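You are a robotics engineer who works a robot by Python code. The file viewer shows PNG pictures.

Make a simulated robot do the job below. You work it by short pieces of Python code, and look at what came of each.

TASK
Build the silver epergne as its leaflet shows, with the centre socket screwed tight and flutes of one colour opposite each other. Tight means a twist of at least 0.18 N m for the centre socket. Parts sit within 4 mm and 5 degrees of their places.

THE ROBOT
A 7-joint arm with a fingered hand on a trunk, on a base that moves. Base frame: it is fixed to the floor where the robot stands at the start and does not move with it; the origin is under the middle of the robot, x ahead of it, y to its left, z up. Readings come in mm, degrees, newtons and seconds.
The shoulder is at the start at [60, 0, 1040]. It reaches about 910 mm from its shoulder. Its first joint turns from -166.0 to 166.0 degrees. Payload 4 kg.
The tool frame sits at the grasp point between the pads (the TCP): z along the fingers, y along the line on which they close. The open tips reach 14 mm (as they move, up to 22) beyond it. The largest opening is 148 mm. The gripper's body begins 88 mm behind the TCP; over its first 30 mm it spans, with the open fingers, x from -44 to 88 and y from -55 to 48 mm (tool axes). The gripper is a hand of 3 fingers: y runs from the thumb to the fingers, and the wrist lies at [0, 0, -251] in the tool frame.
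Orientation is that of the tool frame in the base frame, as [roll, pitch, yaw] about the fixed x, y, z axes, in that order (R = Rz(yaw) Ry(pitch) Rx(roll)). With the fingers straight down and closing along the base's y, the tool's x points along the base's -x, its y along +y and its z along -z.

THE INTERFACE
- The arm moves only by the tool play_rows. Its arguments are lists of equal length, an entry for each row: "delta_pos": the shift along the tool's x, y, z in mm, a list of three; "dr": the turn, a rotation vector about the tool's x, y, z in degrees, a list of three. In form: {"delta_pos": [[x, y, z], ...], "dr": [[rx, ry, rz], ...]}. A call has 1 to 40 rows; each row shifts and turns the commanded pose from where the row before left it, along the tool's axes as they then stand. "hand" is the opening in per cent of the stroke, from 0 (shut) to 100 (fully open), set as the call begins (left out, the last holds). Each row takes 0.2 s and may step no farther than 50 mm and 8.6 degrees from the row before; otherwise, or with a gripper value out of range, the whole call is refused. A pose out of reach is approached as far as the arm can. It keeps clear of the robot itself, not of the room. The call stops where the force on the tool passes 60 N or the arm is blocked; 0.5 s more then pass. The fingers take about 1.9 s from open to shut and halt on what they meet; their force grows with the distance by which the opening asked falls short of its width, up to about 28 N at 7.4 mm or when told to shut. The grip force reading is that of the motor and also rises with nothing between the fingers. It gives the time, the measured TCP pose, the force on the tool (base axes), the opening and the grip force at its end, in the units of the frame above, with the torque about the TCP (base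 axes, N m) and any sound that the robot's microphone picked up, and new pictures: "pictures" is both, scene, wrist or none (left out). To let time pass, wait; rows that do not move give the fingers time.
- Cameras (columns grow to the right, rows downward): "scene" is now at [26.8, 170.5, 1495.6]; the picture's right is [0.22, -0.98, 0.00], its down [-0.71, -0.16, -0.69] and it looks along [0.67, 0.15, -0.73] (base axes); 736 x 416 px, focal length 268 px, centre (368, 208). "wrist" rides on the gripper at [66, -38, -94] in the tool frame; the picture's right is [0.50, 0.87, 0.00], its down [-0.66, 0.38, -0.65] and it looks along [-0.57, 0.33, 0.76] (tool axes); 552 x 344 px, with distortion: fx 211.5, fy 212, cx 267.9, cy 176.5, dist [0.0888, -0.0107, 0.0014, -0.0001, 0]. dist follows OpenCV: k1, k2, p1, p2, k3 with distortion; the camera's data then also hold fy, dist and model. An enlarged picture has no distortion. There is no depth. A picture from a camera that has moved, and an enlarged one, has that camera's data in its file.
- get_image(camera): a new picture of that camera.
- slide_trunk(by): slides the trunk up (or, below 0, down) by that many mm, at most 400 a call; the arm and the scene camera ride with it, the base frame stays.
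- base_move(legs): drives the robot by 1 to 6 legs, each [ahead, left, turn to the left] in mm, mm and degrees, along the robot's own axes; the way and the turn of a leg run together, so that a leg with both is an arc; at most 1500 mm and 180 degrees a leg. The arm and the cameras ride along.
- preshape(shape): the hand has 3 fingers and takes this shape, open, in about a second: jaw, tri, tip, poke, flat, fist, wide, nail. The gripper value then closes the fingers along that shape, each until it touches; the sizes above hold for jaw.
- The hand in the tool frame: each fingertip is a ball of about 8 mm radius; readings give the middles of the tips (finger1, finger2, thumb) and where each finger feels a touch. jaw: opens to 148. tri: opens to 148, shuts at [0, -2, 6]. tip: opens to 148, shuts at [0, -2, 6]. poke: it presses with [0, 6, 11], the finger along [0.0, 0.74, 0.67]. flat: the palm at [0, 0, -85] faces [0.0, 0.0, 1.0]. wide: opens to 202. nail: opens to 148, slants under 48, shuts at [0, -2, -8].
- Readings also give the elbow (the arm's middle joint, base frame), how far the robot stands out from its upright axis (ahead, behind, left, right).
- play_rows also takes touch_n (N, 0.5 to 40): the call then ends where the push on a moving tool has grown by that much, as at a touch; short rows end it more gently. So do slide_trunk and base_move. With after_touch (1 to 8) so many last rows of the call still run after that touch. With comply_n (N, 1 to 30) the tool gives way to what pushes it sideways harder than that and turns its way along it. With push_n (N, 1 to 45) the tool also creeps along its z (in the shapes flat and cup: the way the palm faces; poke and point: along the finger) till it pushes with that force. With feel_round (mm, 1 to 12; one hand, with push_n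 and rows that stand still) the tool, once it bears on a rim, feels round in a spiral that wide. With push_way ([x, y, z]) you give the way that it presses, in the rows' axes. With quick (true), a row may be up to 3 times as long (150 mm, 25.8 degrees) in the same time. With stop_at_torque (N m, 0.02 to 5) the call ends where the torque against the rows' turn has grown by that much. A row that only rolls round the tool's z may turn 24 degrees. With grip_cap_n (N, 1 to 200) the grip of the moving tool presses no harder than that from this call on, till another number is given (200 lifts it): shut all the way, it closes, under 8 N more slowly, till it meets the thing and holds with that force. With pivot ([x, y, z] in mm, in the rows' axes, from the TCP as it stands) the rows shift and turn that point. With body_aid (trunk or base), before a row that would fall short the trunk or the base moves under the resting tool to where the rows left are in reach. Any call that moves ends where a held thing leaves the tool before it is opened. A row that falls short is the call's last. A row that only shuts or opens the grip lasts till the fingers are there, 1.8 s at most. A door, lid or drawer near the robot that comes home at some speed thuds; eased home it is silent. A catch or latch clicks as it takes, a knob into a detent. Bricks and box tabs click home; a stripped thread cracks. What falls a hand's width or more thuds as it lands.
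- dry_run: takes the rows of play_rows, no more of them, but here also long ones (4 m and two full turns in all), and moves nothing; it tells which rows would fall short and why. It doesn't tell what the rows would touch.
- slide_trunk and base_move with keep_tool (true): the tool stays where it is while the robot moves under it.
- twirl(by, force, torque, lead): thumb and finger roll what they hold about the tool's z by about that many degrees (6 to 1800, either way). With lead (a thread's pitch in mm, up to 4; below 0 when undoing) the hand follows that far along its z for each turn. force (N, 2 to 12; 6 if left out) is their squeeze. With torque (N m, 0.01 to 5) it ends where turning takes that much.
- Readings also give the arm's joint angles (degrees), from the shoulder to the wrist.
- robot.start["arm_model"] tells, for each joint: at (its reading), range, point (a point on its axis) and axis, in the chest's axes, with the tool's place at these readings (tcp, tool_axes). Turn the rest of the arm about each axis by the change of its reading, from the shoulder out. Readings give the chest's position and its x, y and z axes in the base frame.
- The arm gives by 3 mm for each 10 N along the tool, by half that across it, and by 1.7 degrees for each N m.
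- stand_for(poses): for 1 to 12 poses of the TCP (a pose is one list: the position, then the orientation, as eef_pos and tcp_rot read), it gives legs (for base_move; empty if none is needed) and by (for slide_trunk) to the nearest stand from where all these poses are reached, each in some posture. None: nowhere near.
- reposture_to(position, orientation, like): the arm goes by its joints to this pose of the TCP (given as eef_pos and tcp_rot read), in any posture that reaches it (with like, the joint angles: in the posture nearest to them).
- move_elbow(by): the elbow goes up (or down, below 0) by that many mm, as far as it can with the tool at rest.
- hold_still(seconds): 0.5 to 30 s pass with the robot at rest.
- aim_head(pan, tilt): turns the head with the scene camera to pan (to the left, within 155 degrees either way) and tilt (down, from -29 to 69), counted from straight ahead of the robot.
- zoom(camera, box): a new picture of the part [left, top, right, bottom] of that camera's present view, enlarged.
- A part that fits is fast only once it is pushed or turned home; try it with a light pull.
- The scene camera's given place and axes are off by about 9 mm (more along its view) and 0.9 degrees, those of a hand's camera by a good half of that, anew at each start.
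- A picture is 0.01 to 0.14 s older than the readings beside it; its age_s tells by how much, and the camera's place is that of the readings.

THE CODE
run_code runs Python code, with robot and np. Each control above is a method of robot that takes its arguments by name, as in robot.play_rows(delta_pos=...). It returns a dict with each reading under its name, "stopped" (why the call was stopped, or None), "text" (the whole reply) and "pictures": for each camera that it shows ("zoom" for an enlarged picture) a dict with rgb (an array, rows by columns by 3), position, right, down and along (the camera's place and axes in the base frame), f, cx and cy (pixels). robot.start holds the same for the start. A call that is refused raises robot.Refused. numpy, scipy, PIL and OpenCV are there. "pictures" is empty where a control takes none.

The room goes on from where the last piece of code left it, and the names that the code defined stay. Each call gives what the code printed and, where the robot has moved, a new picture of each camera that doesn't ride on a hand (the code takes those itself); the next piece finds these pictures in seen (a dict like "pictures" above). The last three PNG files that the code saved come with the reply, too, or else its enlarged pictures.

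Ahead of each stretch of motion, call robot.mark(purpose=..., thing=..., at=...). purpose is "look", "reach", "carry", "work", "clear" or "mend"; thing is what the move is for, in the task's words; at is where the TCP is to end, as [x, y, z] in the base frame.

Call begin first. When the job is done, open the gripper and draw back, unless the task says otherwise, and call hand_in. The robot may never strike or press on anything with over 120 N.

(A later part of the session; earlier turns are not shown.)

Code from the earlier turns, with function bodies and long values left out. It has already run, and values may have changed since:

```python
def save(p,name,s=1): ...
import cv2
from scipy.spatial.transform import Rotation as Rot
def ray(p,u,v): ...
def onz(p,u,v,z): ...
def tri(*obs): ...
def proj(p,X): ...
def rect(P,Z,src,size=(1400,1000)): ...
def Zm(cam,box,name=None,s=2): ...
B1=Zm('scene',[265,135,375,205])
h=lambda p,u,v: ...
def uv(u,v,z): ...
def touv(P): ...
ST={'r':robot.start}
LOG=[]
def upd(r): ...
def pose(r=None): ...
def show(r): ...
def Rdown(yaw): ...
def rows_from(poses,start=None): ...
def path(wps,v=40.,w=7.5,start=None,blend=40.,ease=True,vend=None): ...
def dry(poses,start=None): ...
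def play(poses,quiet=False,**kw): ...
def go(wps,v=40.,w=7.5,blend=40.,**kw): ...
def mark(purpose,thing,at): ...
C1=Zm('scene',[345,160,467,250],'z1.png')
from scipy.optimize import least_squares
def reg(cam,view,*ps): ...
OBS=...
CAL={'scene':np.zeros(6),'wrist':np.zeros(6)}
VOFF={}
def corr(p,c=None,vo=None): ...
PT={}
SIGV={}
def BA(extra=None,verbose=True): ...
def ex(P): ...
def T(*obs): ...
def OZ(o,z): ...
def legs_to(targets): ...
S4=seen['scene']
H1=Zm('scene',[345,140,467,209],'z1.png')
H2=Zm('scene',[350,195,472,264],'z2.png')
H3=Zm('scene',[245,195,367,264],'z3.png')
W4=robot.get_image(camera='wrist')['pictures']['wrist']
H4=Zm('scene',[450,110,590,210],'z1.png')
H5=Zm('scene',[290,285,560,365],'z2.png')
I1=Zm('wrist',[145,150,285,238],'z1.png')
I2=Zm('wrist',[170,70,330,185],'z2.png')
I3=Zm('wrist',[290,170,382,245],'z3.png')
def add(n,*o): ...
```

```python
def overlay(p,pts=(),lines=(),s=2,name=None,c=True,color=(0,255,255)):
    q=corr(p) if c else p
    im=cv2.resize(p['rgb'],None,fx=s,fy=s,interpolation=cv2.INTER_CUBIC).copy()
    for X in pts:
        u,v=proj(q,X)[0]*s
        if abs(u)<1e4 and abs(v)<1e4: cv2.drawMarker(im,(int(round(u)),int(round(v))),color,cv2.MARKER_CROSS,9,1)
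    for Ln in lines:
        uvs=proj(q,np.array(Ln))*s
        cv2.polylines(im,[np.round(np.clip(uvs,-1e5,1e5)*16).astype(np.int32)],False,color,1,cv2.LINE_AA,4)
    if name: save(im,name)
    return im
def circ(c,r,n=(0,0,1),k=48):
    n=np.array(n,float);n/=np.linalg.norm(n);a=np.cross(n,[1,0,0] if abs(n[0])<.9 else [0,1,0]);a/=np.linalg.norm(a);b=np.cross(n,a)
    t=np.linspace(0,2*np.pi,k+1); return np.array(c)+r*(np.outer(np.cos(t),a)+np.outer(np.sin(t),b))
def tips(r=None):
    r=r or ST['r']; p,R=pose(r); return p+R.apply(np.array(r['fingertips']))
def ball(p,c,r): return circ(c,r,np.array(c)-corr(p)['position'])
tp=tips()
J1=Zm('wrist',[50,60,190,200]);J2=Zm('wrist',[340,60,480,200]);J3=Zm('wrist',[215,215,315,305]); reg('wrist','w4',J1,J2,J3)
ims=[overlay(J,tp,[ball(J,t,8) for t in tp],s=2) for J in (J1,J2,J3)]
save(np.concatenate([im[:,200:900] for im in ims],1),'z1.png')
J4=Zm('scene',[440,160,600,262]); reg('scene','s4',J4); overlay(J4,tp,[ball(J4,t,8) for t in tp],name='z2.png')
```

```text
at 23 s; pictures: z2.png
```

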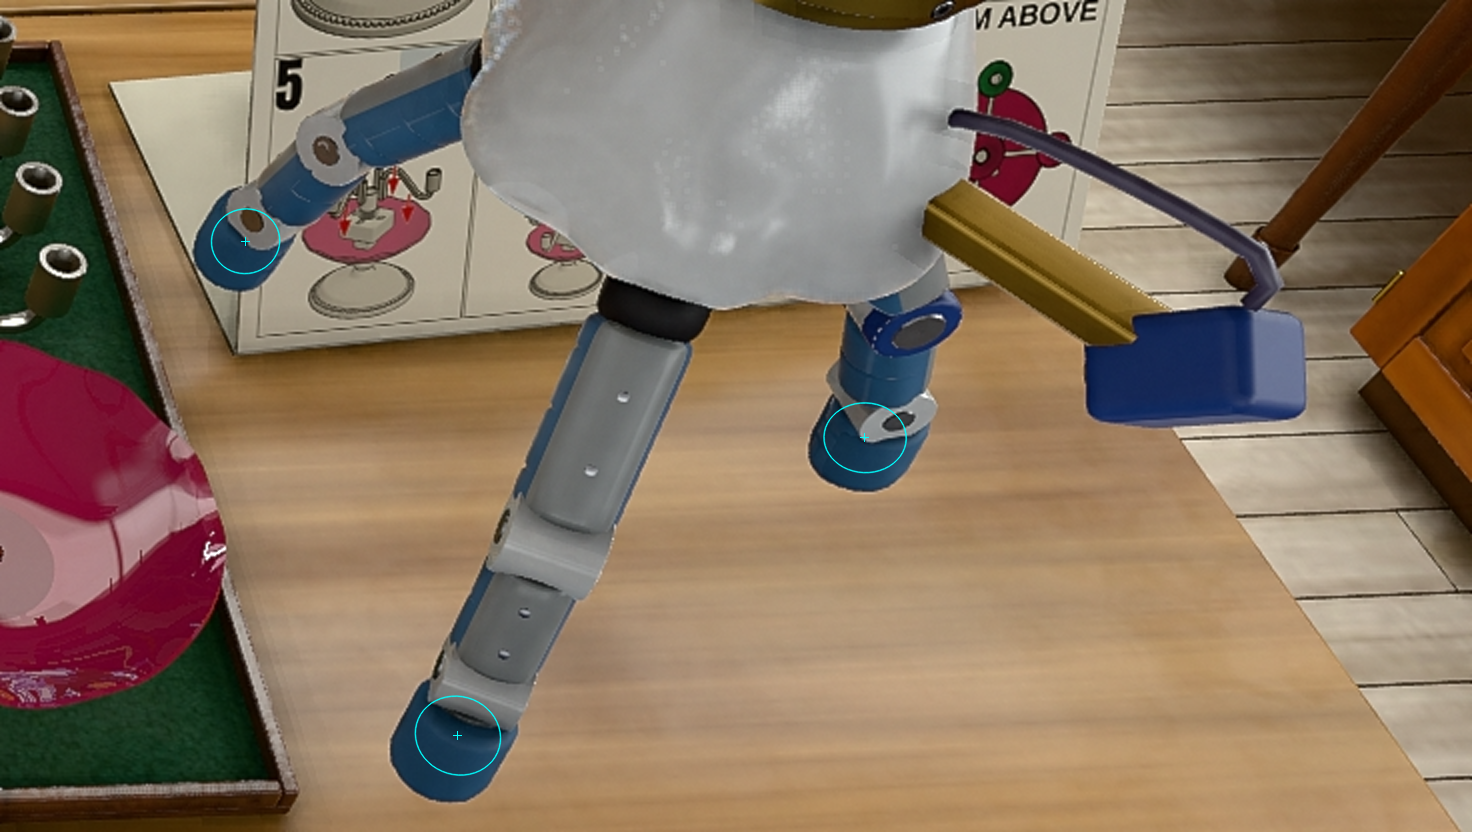

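View /workdir/runs/start0/z1.png

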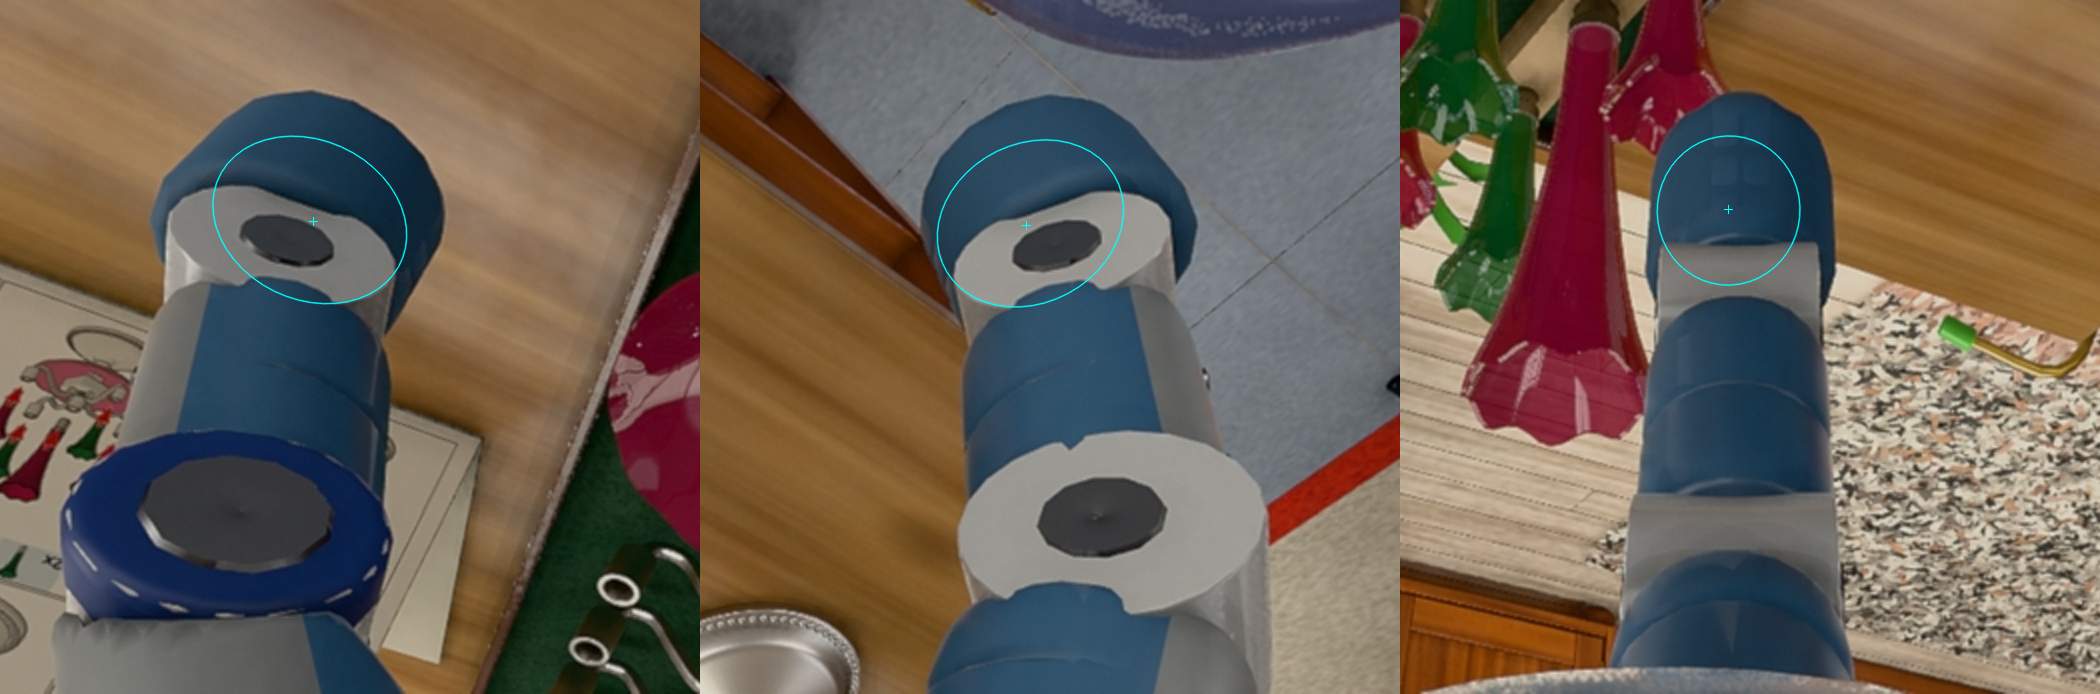

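```python
print('legs',touv(OZ(h(H5,80,632),0)),touv(OZ(h(H5,1213,563),0)),'edge',touv(OZ(h(H5,5,322),811)),touv(OZ(h(H5,1465,252),811)))
mark('reach','dish',[*PT['dishH'][:2],850])
L=legs_to([(uv(900,-328,0),104.0)]); print(L)
r=upd(robot.base_move(legs=L)); show(r); print(touv(r['robot x, y, heading']),r['stands out'],r['chest position'])
r=upd(robot.preshape(shape='wide')); show(r)
W5=robot.get_image(camera='wrist')['pictures']['wrist']; save(W5,'w.png',2); reg('wrist','w5',W5)
```

```text
legs [ 451.7 -100.4    0. ] [1550.3  -79.3    0. ] edge [ 550.2 -109.9  811. ] [1337.4  -97.8  811. ]
[[100.40772831712745, -13.79638956067223, -1.0]]
t 24.4 stop None pos [ 989.6  230.5 1199.4] uv [1016.1    2.  1199.4] rot [179.9, 0.0, -75.7] F [-0.4, -0.6, 0.6] M [0.01, 0.0, -0.01] gap 147.6 gf 0.1
    fingertips: [[71.7, 40.7, 5.4], [-71.5, 41.2, 6.6], [0.7, -81.9, 5.8]]
    joint angles: [-23.3, -15.2, -38.4, 112.3, -9.5, 79.9, -102.5]
    stops so far: 1
[ 906.2 -329.8  104.3] [412.0, 331.0, 328.0, 312.0] [952.7, -118.8, 1140.8]
t 25.3 stop None pos [ 989.3  229.9 1199. ] uv [1015.7    1.5 1199. ] rot [179.9, 0.0, -75.7] F [1.0, 0.3, -1.3] M [0.01, 0.0, 0.0] gap 202.1 gf 0.0
    fingertips: [[95.3, 55.0, -11.7], [-95.5, 55.5, -12.0], [0.4, -108.8, -12.7]]
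    joint angles: [-23.3, -15.2, -38.4, 112.2, -9.5, 79.9, -102.5]
    stops so far: 1
at 25 s; pictures: scene, w.png
```

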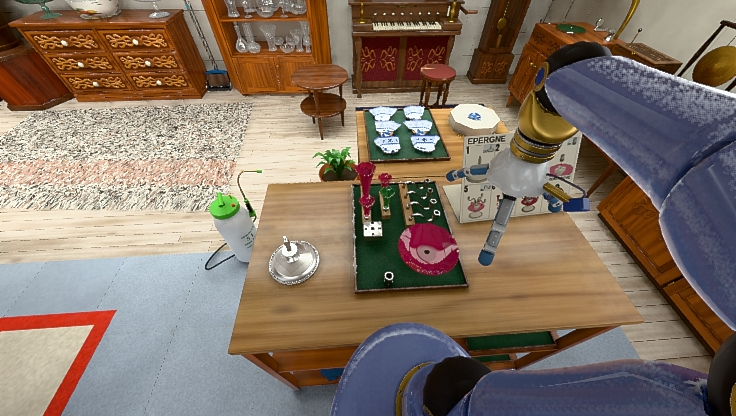

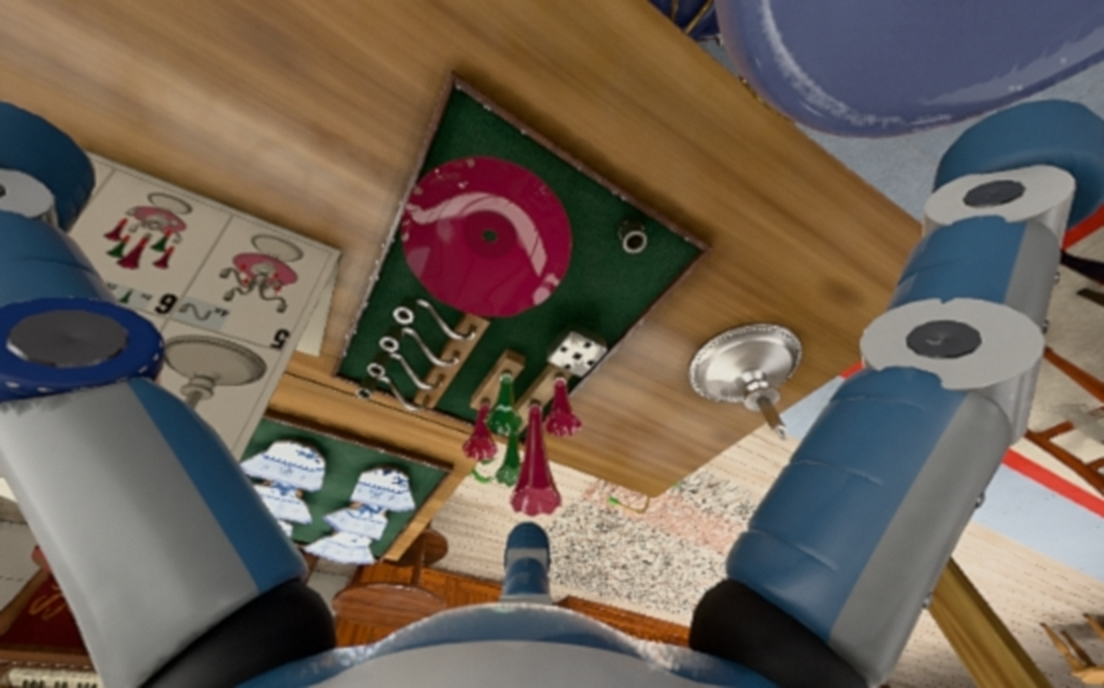

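```python
def zat(cam,view,X,mag=6,ref=None):
    P=ref or robot.get_image(camera=cam)['pictures'][cam]; reg(cam,view,P)
    u,v=proj(corr(P),X)[0]; H_,W_=P['rgb'].shape[:2]; a,b=W_/mag/2,H_/mag/2
    u=np.clip(u,a,W_-a);v=np.clip(v,b,H_-b)
    p=Zm(cam,[u-a,v-b,u+a,v+b]); reg(cam,view,p); return p
def crops(cam,view,names,half=45,s=4,ref=None,name='c.png',mag=6,cols=4,extra=None):
    """tiles centred on the predicted place of each point; returns tile list for picks"""
    P=ref or robot.get_image(camera=cam)['pictures'][cam]; tiles=[];ims=[]
    for n in names:
        X=PT[n] if isinstance(n,str) else n[1]; n=n if isinstance(n,str) else n[0]
        p=zat(cam,view,X,mag,P); u,v=proj(corr(p),X)[0]
        M=np.array([[s,0,half*s-u*s],[0,s,half*s-v*s]],float)
        im=cv2.warpAffine(p['rgb'],M,(2*half*s,2*half*s),flags=cv2.INTER_CUBIC)
        cv2.putText(im,n,(4,16),0,.55,(255,255,0),1); cv2.drawMarker(im,(half*s,half*s),(0,255,255),cv2.MARKER_CROSS,7,1)
        tiles.append((n,p,u,v));ims.append(im)
    while len(ims)%cols: ims.append(np.zeros_like(ims[0]))
    save(np.concatenate([np.concatenate(ims[i:i+cols],1) for i in range(0,len(ims),cols)]),name)
    def pick(x,y,sig=0.6):
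        T_=2*half*s; n,p,u,v=tiles[int(y//T_)*cols+int(x//T_)]
        return (p,u+(x%T_-half*s)/s,v+(y%T_-half*s)/s,sig)
    pick.tiles=tiles
    return pick
S5=robot.get_image(camera='scene')['pictures']['scene']; reg('scene','s5',S5)
pk5=crops('scene','s5',['hubC','sock','dishH','tip','cup1','cup4','collar','peg4'],ref=S5,name='c1.png')
pw5=crops('wrist','w5',['hubC','sock','dishH','tip','cup1','cup4','collar','peg4'],ref=W5,name='c2.png')
J4=Zm('scene',[435,150,615,275]); reg('scene','s5',J4); tp=tips(); overlay(J4,tp,[ball(J4,t,8) for t in tp],name='z2.png')
```

```text
at 25 s; pictures: c1.png, c2.png, z2.png
```

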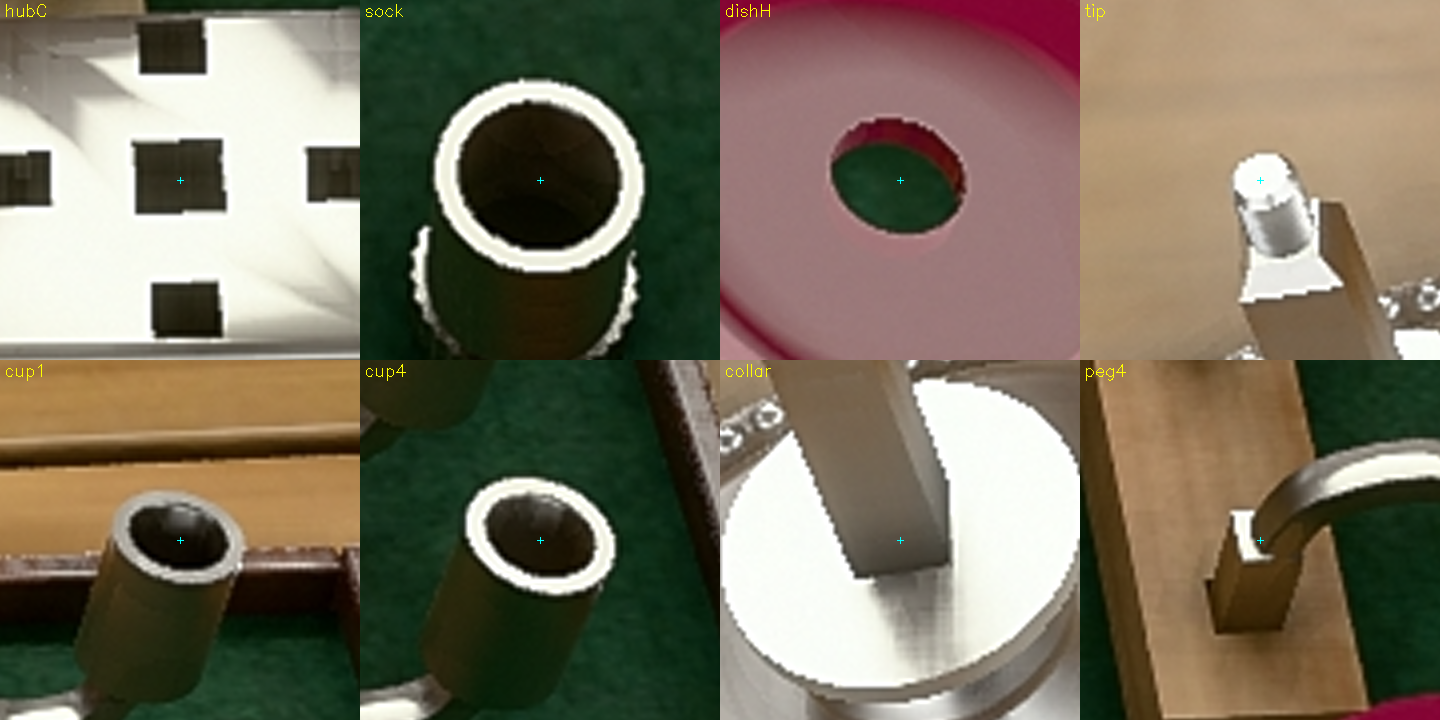

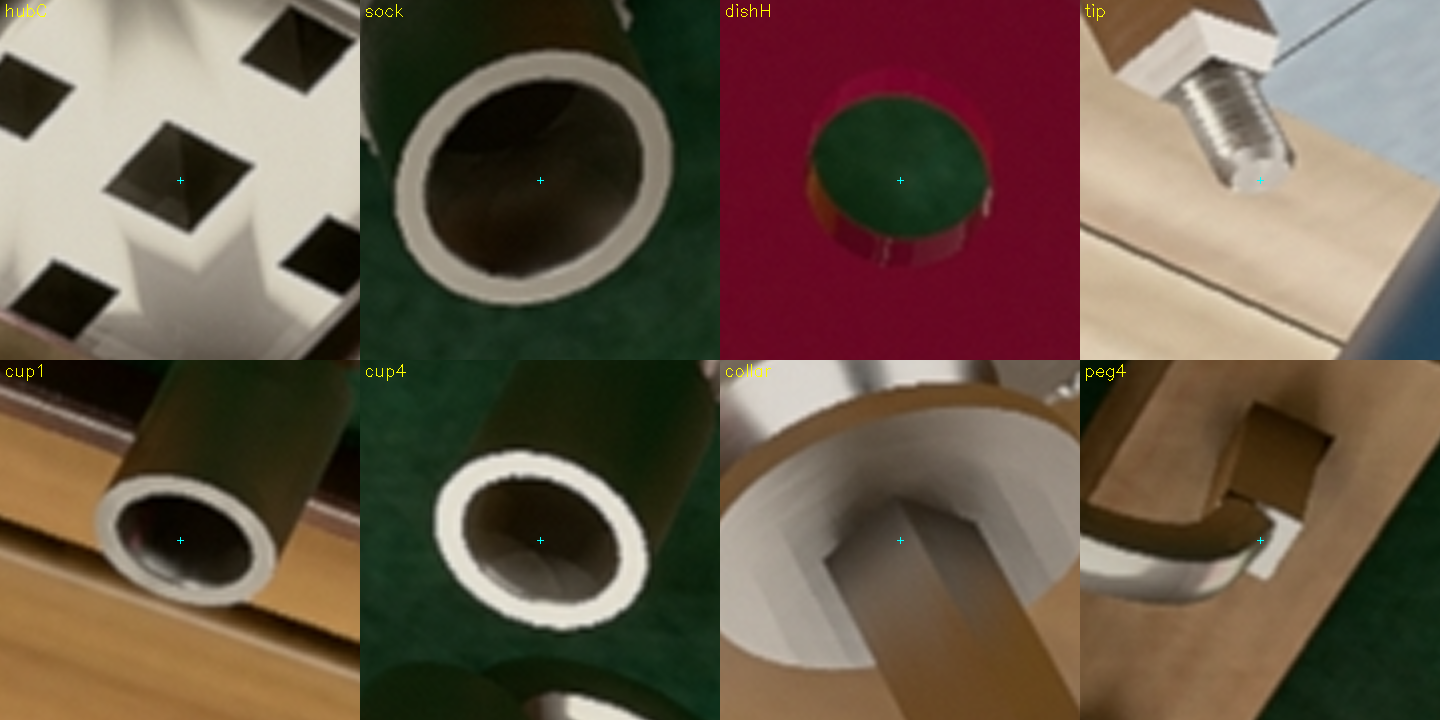

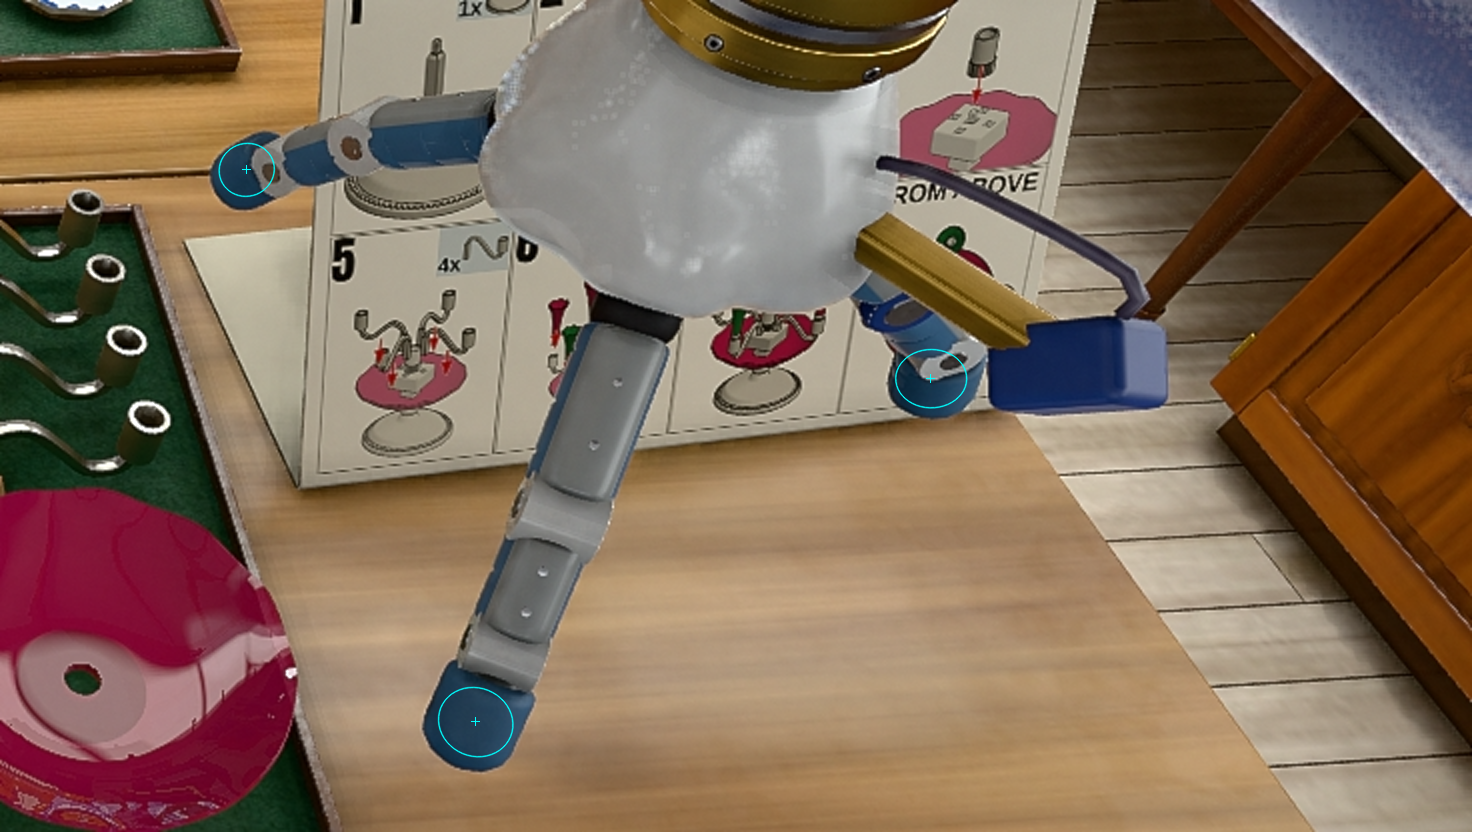

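```python
add('hubC',pk5(180,176),pw5(179,177)); add('sock',pk5(539,175),pw5(534,178)); add('dishH',pk5(898,177),pw5(899,179)); add('tip',pk5(1261,176),pw5(1258,175))
add('cup1',pk5(178,537),pw5(185,540)); add('cup4',pk5(540,535),pw5(541,539))
add('hubL',pk5(172,46)); add('hubR',pk5(187,309),pw5(298,49)); add('hubL',pw5(62,301))
BA(ex,verbose=['hubC','dishH','tip'])
p,R=pose()
def to_tool(X,r=None):
    p,R=pose(r); return R.inv().apply(np.array(X)-p)
# finger caps by both cameras
print('thumb mid',to_tool(T(h(J4,903,313),h(W5,68,337))[0]),T(h(J4,903,313),h(W5,68,337))[2])
print('thumb dist',to_tool(T(h(J4,950,363),h(W5,-25,185))[0]))
for nm,P,pts in(('wide',W5,[(993,194),(943,340)]),('jaw',W4,[(817,218),(835,329)])):
    q=corr(P); r_=[x for x in LOG if 'eef_pos' in x][-1 if nm=='wide' else -3]
    for u,v in pts:
        o,d=ray(q,u/2,v/2); o=to_tool(o,r_); d=pose(r_)[1].inv().apply(d)
        er=np.array([.866,.5,0]);en=np.array([.5,-.866,0]); t=(9.5-o@en)/(d@en); X=o+t*d
        print(nm,'r',X@er,'z',X[2],'cam',o)
```

```text
hubC [744.7 394.7 872.8] uv [814.4 217.1 872.8] sd [0.8 0.8 4.1] res [0.4 0.4 0.2 0.3 0.3 0.3 0.2 0.  0.1]
dishH [927.7 364.7 829.6] uv [986.  146.7 829.6] sd [1.2 1.1 4.2] res [0.5 0.3 0.6 0.3 0.  0.1 0.1 0. ]
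tip [515.1 261.7 955.5] uv [560.7 139.2 955.5] sd [1.2 1.1 4. ] res [0.1 0.3 0.  0.1 0.  0.1 0. ]
cost 122.81060470998766 203
cal [4.78, -0.68, 16.14, 0.56, 0.02, -0.83] [3.39, -3.0, -9.26, -0.14, 0.12, -0.02] sd [2.2, 2.72, 4.41, 0.08, 0.14, 0.15, 1.67, 2.67, 3.62, 0.09, 0.13, 0.15]
thumb mid [  8.3 -76.8 -49. ] [0.1 0.1]
thumb dist [   8.6 -101.2  -27.6]
wide r 96.84495887313551 z -24.818249610381287 cam [ 76.5 -40.1 -99.3]
wide r 75.96252421627456 z -50.074299843535826 cam [ 76.5 -40.1 -99.3]
jaw r 78.46312111185344 z -12.143810170698103 cam [ 76.7 -39.1 -99.7]
jaw r 67.51756386708726 z -42.679756034754604 cam [ 76.7 -39.1 -99.7]
at 25 s; pictures: none, as the robot has not moved
```

```python
r4=[x for x in LOG if 'eef_pos' in x][-3]; r5=ST['r']; print(r4['time'],r5['time'])
J4s5=J4
J4s4=dict(S4); 
# the earlier enlarged picture of s4 is rebuilt from its box
def fake(P,box,W_=736,H_=416):
    q=dict(P); k=min(W_/(box[2]-box[0]),H_/(box[3]-box[1])); q['f']=P['f']*k; q['cx']=W_/2-((box[0]+box[2])/2-P['cx'])*k; q['cy']=H_/2-((box[1]+box[3])/2-P['cy'])*k; return q
t_=fake(S5,[435,150,615,275]); print(t_['f'],t_['cx'],t_['cy'],J4['f'],J4['cx'],J4['cy'])
J4s4=fake(S4,[440,160,600,262])
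sil=[(J1,r4,2,[(x+200,y) for x,y in [(200,140),(243,102),(275,93),(312,91),(350,100),(385,120),(415,150),(437,185)]]),
(J2,r4,0,[(x-500,y) for x,y in [(935,165),(960,133),(990,110),(1020,98),(1050,95),(1085,101),(1112,113),(1160,158)]]),
(J3,r4,1,[(x-1200,y) for x,y in [(1657,165),(1680,125),(1710,100),(1740,92),(1770,96),(1800,120),(1822,150)]]),
(J4s4,r4,1,[(196,252),(205,275),(225,288),(245,290),(265,281)]),(J4s4,r4,0,[(391,750),(400,778),(425,797),(455,802),(480,792),(495,775)]),(J4s4,r4,2,[(809,452),(820,475),(845,488),(870,491),(897,482),(915,465)]),
(J4s5,r5,2,[(889,378),(895,398),(912,412),(935,417),(958,412),(974,396)]),(J4s5,r5,0,[(423,722),(430,748),(450,765),(478,771),(503,763),(519,745)]),(J4s5,r5,1,[(211,180),(217,198),(233,208),(250,210),(218,157)]),
(W5,r5,0,[(940,160),(975,122),(1020,103),(1060,100),(1100,112)]),(W5,r5,2,[(93,165),(70,130),(35,108),(2,101)]),(W5,r5,1,[(507,540),(515,526),(530,522),(544,530)])]
def fs(x,fixd=None):
    out=[]
    for P,r_,k,pts in sil:
        c=np.array(r_['fingertips'][k]); er=np.array([c[0],c[1],0]);er/=np.linalg.norm(er); al=np.radians(45 if r_ is r5 else 11)
        c=c+x[4]*(er*np.sin(al)+np.array([0,0,np.cos(al)])); p,R=pose(r_); c=p+R.apply(c)
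        for u,v in pts:
            o,d=ray(corr(P),u/2,v/2); o=o+R.apply(x[:3] if P['cam']=='wrist' else np.r_[x[5:7],x[2]]); out.append(np.linalg.norm(np.cross(c-o,d))-x[3])
    return np.array(out)
s=least_squares(fs,[0,0,0,10,0,0,0]); print(np.round(s.x,2),np.std(s.fun),np.round(np.sqrt(np.diag(np.linalg.inv(s.jac.T@s.jac)))*.5,2))
```

```text
22.8 25.3
892.9024 -154.49599999999998 193.024 892.9 -154.5 193.0
[-1.2 -0.  -2.2 10.3  0.4 -1.1 -0.2] 0.768274507360883 [0.2 0.2 0.2 0.1 0.3 0.3 0.2]
at 25 s; pictures: none, as the robot has not moved
```

```python
import inspect
PRI={'wrist':(np.array([2.8,-0.8,-10.2,0,0,0]),np.array([1,1,1.2,.35,.35,.35])),'scene':(np.zeros(6),np.array([6,6,16,.6,.6,.6]))}
def BA(extra=None,verbose=True):
    names=[n for n in OBS if len({o[0]['view'] for o in OBS[n]})>=2]; views=sorted({o[0]['view'] for n in names for o in OBS[n]})
    X0=[PT[n] if n in PT else tri(*[(corr(o[0]),o[1],o[2]) for o in OBS[n]])[0] for n in names]
    x0=np.concatenate([CAL['scene'],CAL['wrist']]+[VOFF.get(v,np.zeros(6)) for v in views]+X0); nv=len(views); ob=[]
    for i,n in enumerate(names):
        for o in OBS[n]:
            p=o[0]; M0=np.stack([p['right'],p['down'],p['along']],1).astype(float); u_,s_,vt=np.linalg.svd(M0); M=u_@vt
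            _,d=ray(p,o[1],o[2]); dc=np.linalg.solve(M0,d); dc/=np.linalg.norm(dc)
            ob.append((i,views.index(p['view']),0 if p['cam']=='scene' else 1,M,np.array(p['position'],float),dc,(o[3] if len(o)>3 else 0.8)/p['f']))
    I,Vi,Ci,Ms,Ps,Dc,Sg=[np.array([o[k] for o in ob]) for k in range(7)]
    sv=np.array([SIGV.get(v,[.35,.35,.35,.07,.07,.07]) for v in views],float)
    def f(x,full=False):
        C=x[:12].reshape(2,6); Vo=x[12:12+6*nv].reshape(nv,6); X=x[12+6*nv:].reshape(-1,3)
        Rc=Rot.from_rotvec(C[:,3:],degrees=True).as_matrix()[Ci]; Rv=Rot.from_rotvec(Vo[:,3:],degrees=True).as_matrix()[Vi]
        pos=Ps+np.einsum('nij,nj->ni',Ms,C[Ci,:3])+Vo[Vi,:3]; M=Rv@Ms@Rc
        d=np.einsum('nji,nj->ni',M,X[I]-pos); L=np.linalg.norm(d,axis=1,keepdims=True); e=d/L-Dc
        if full: return e*L
        r=[(e/Sg[:,None]).ravel(),(C[0]-PRI['scene'][0])/PRI['scene'][1],(C[1]-PRI['wrist'][0])/PRI['wrist'][1],(Vo/sv).ravel()]
        if extra: r.append(np.array(extra(dict(zip(names,X)))))
        return np.concatenate(r)
    s=least_squares(f,x0,loss='soft_l1',f_scale=2.,x_scale='jac',max_nfev=40); x=s.x
    CAL['scene']=x[:6].copy();CAL['wrist']=x[6:12].copy()
    for k,v in enumerate(views): VOFF[v]=x[12+6*k:18+6*k].copy()
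    X=x[12+6*nv:].reshape(-1,3); E=np.linalg.norm(f(x,True),axis=1)
    sd=np.sqrt(np.diag(np.linalg.pinv(s.jac.T@s.jac)))
    for i,n in enumerate(names):
        PT[n]=X[i].copy()
        if verbose is True or (verbose and n in verbose): print(n,X[i],'uv',touv(X[i]),'sd',sd[12+6*nv+3*i:15+6*nv+3*i],'res',E[I==i])
    print('cost',round(2*s.cost),len(ob)*2-3*len(names),'cal',np.round(CAL['scene'],2).tolist(),np.round(CAL['wrist'],2).tolist(),'sdw',np.round(sd[6:12],2).tolist())
    if verbose: print({v:np.round(VOFF[v],2).tolist() for v in views if verbose is True or v in verbose})
SIGV['s4']=SIGV['w4']=[.8,.8,.4,.07,.07,.1]
BA(ex,['dishH','tip','hubC'])
c=PT['dishH']
Rd=Rdown(104+30)
ps=path([([c[0],c[1],985],Rd),([c[0],c[1],905],Rd)],blend=70)
print(len(ps),dry(ps))
mark('reach','dish',[c[0],c[1],849])
r=play(ps)
W6=robot.get_image(camera='wrist')['pictures']['wrist']; save(W6,'w.png',2); reg('wrist','w6',W6)
pw6=crops('wrist','w6',['hubC','hubF','hubR','sock','dishH','tip','cup4','cup3'],ref=W6,name='c2.png',mag=4)
```

```text
hubC [744.7 394.9 875.4] uv [814.4 217.3 875.4] sd [0.7 0.7 1.7] res [0.4 0.4 0.2 0.3 0.3 0.3 0.2 0.  0.1]
dishH [927.5 365.1 832.3] uv [985.9 147.1 832.3] sd [0.8 0.8 1.9] res [0.5 0.3 0.6 0.3 0.  0.2 0.1 0. ]
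tip [515.4 261.9 958. ] uv [561.1 139.3 958. ] sd [0.9 0.9 1.5] res [0.1 0.3 0.1 0.1 0.1 0.1 0. ]
cost 114 203 cal [5.23, -2.35, 15.19, 0.56, -0.01, -0.86] [3.17, -1.14, -10.56, -0.14, 0.14, -0.05] sdw [0.91, 0.97, 1.15, 0.09, 0.1, 0.12]
{}
11 every row is in reach
fingertips at the last pose, as now bent (base frame): [[955.0, 259.0, 918.0], [823.0, 396.0, 918.0], [1007.0, 441.0, 919.0]]
t 28.0 stop None pos [928.4 366.1 904.7] uv [987.  147.9 904.7] rot [-180.0, -0.2, -46.2] F [0.7, 0.1, -0.6] M [-0.02, 0.02, 0.01] gap 202.1 gf 0.2
    fingertips: [[95.8, 55.2, -12.4], [-96.0, 55.1, -11.4], [0.4, -108.8, -12.7]]
    joint angles: [-9.8, 36.3, -28.0, 112.6, 26.8, 37.7, -154.7]
    joints allow a turn about the tool's z of: [360.0, -90.0]
    stops so far: 1
at 28 s; pictures: scene, w.png, c2.png
```

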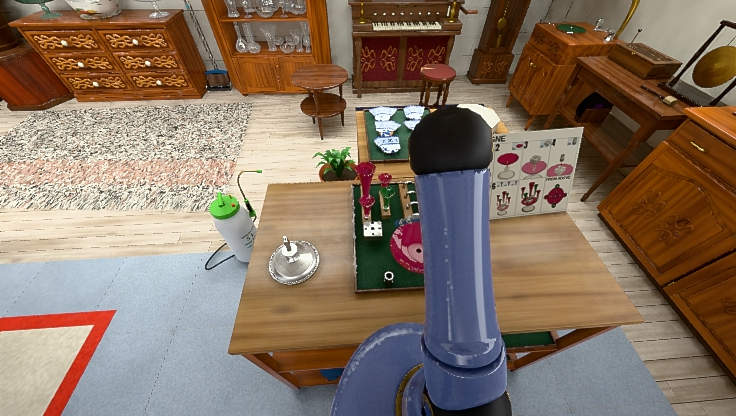

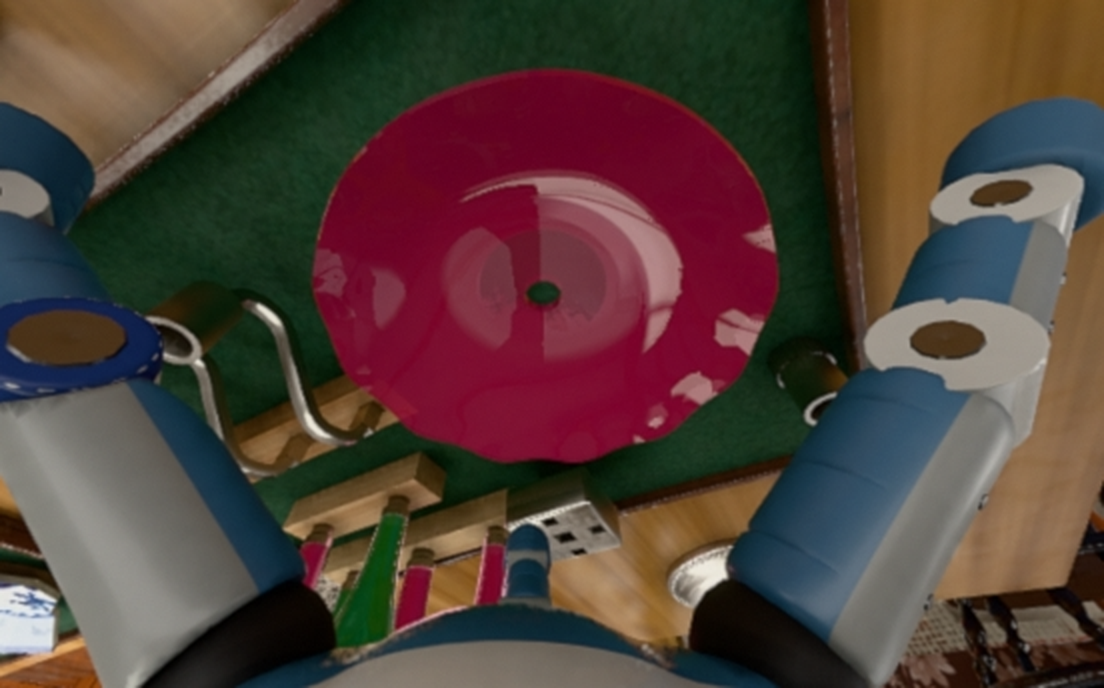

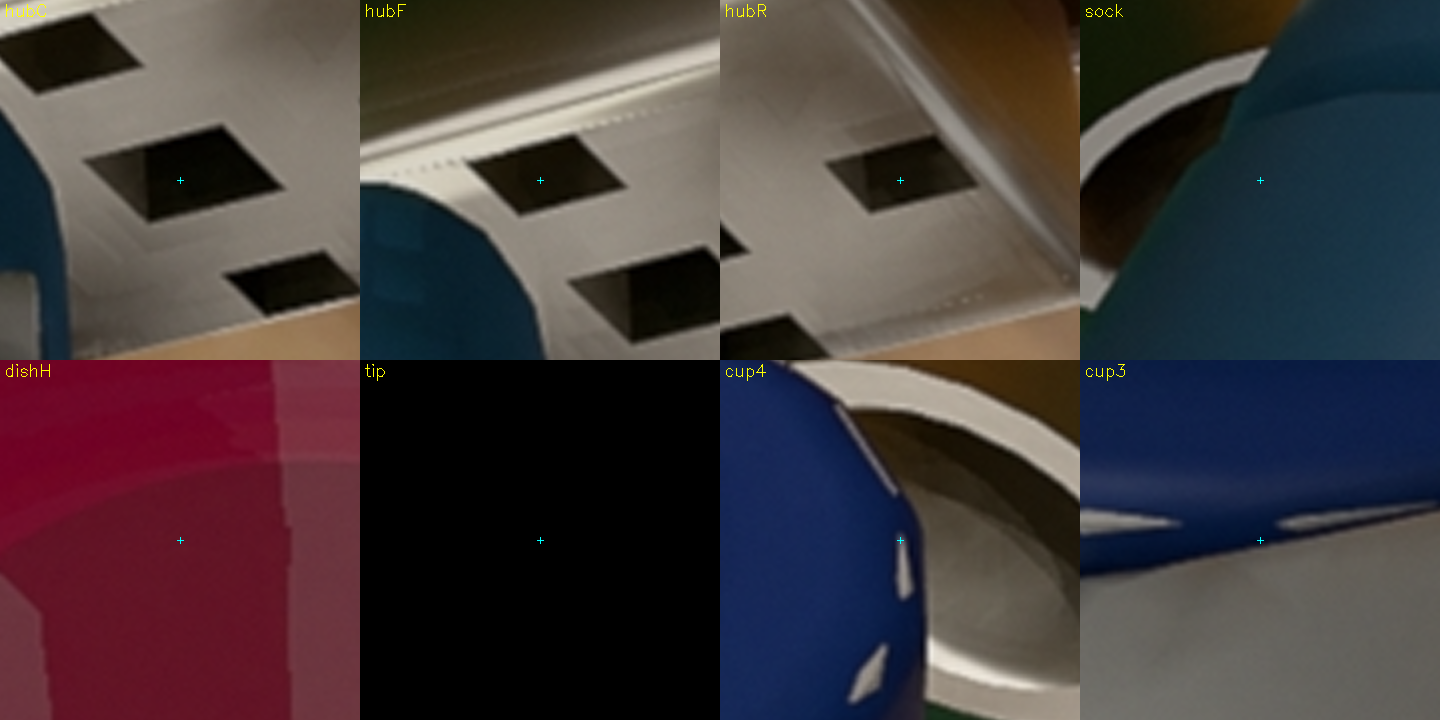

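```python
S6=robot.get_image(camera='scene')['pictures']['scene']; reg('scene','s6',S6)
K1=Zm('scene',[340,205,462,295]); reg('scene','s6',K1)
c=PT['dishH']
overlay(K1,[c,PT['sock'],PT['hubC']],[circ(c+[0,0,28],95.5)],name='z1.png')
overlay(W6,[c,PT['sock'],PT['hubC']],[circ(c+[0,0,28],95.5)],name='z2.png')
a=S5['rgb'][110:300,330:600];b=S6['rgb'][110:300,330:600]
save(np.concatenate([a,b],1),'z3.png',2.6)
print(LOG[-1]['text'])
```

```text
time: 28.0
eef_pos: [928.4, 366.1, 904.7]
tcp_rot: [-180.0, -0.2, -46.2]
wrist_force: [0.7, 0.1, -0.6]
moment: [-0.02, 0.02, 0.01]
finger_gap: 202.1
gripper_force: 0.2
shape: wide
fingertips: [[95.8, 55.2, -12.4], [-96.0, 55.1, -11.4], [0.4, -108.8, -12.7]]
joint angles: [-9.8, 36.3, -28.0, 112.6, 26.8, 37.7, -154.7]
elbow: [861.6, 151.6, 1393.4]
joints allow a turn about the tool's z of: [360.0, -90.0]
trunk travel left (down, up): [-575.0, 15.0]
robot x, y, heading: [957.2, -117.9, 104.3]
stands out: [544.0, 331.0, 328.0, 312.0]
chest position: [954.0, -119.2, 1139.7]
chest axes: [[-0.2463, 0.9692, 0.0], [-0.9692, -0.2463, -0.0001], [-0.0001, 0.0, 1.0]]
head pan, tilt: [-5.0, 49.9]
stops so far: 1
at 28 s; pictures: z1.png, z2.png, z3.png
```

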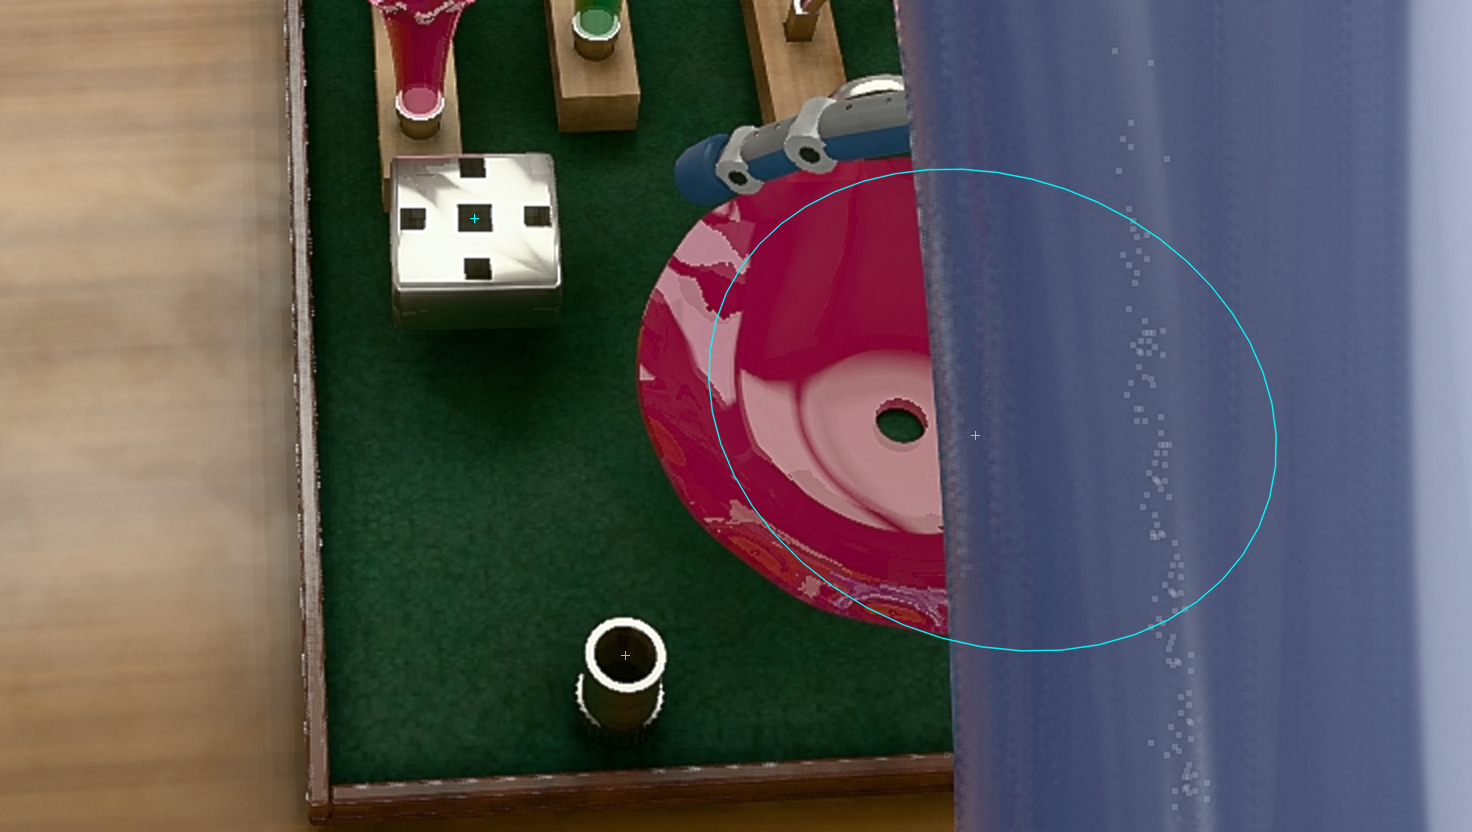

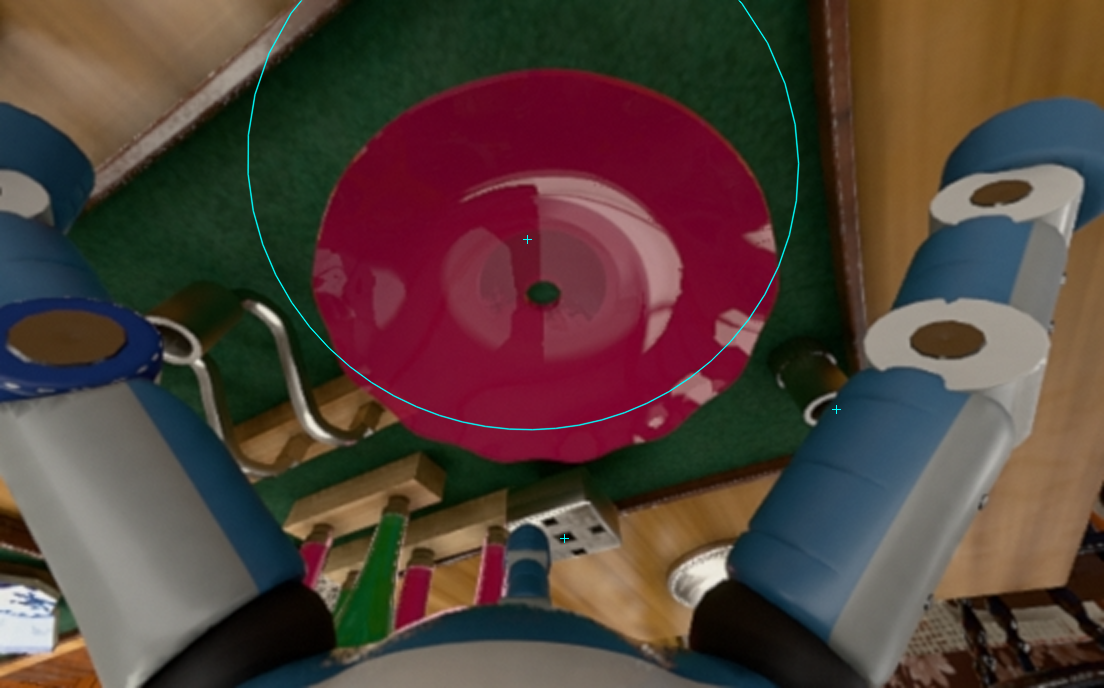

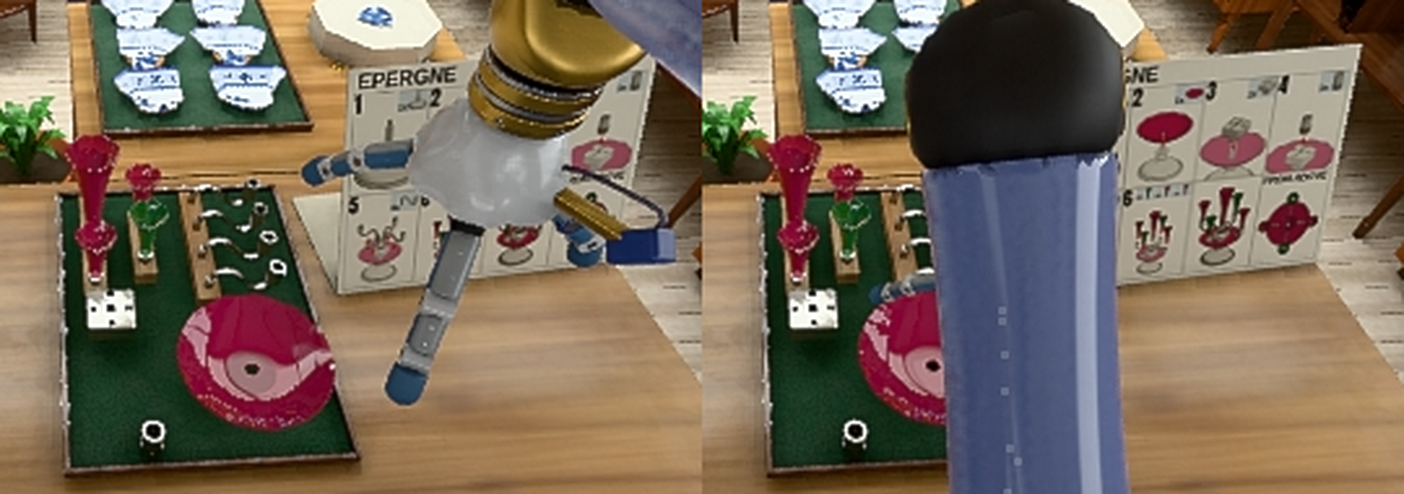

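```python
add('hubC',pw6(185,174)); add('hubF',pw6(548,175)); add('hubR',pw6(904,173)); add('hubN',pw6(296,283))
OBS['dishH0']=OBS.pop('dishH'); PT['dishH0']=PT.pop('dishH')
PT['dishH']=T(h(K1,902,420),h(W6,543,294))[0]; print(T(h(K1,902,420),h(W6,543,294)))
pw=crops('wrist','w6',['dishH'],ref=W6,name='c1.png',mag=4,cols=1,half=70)
ps6=crops('scene','s6',['hubC','sock','dishH','tip','fR1','fG2','peg4','fBig'],ref=S6,name='c2.png')
L1=Zm('scene',[480,120,600,225],'z1.png')
```

```text
(array([901.4, 364.6, 836.3]), array([960.3, 152.5, 836.3]), array([0.5, 0.5]))
at 28 s; pictures: c1.png, c2.png, z1.png
```

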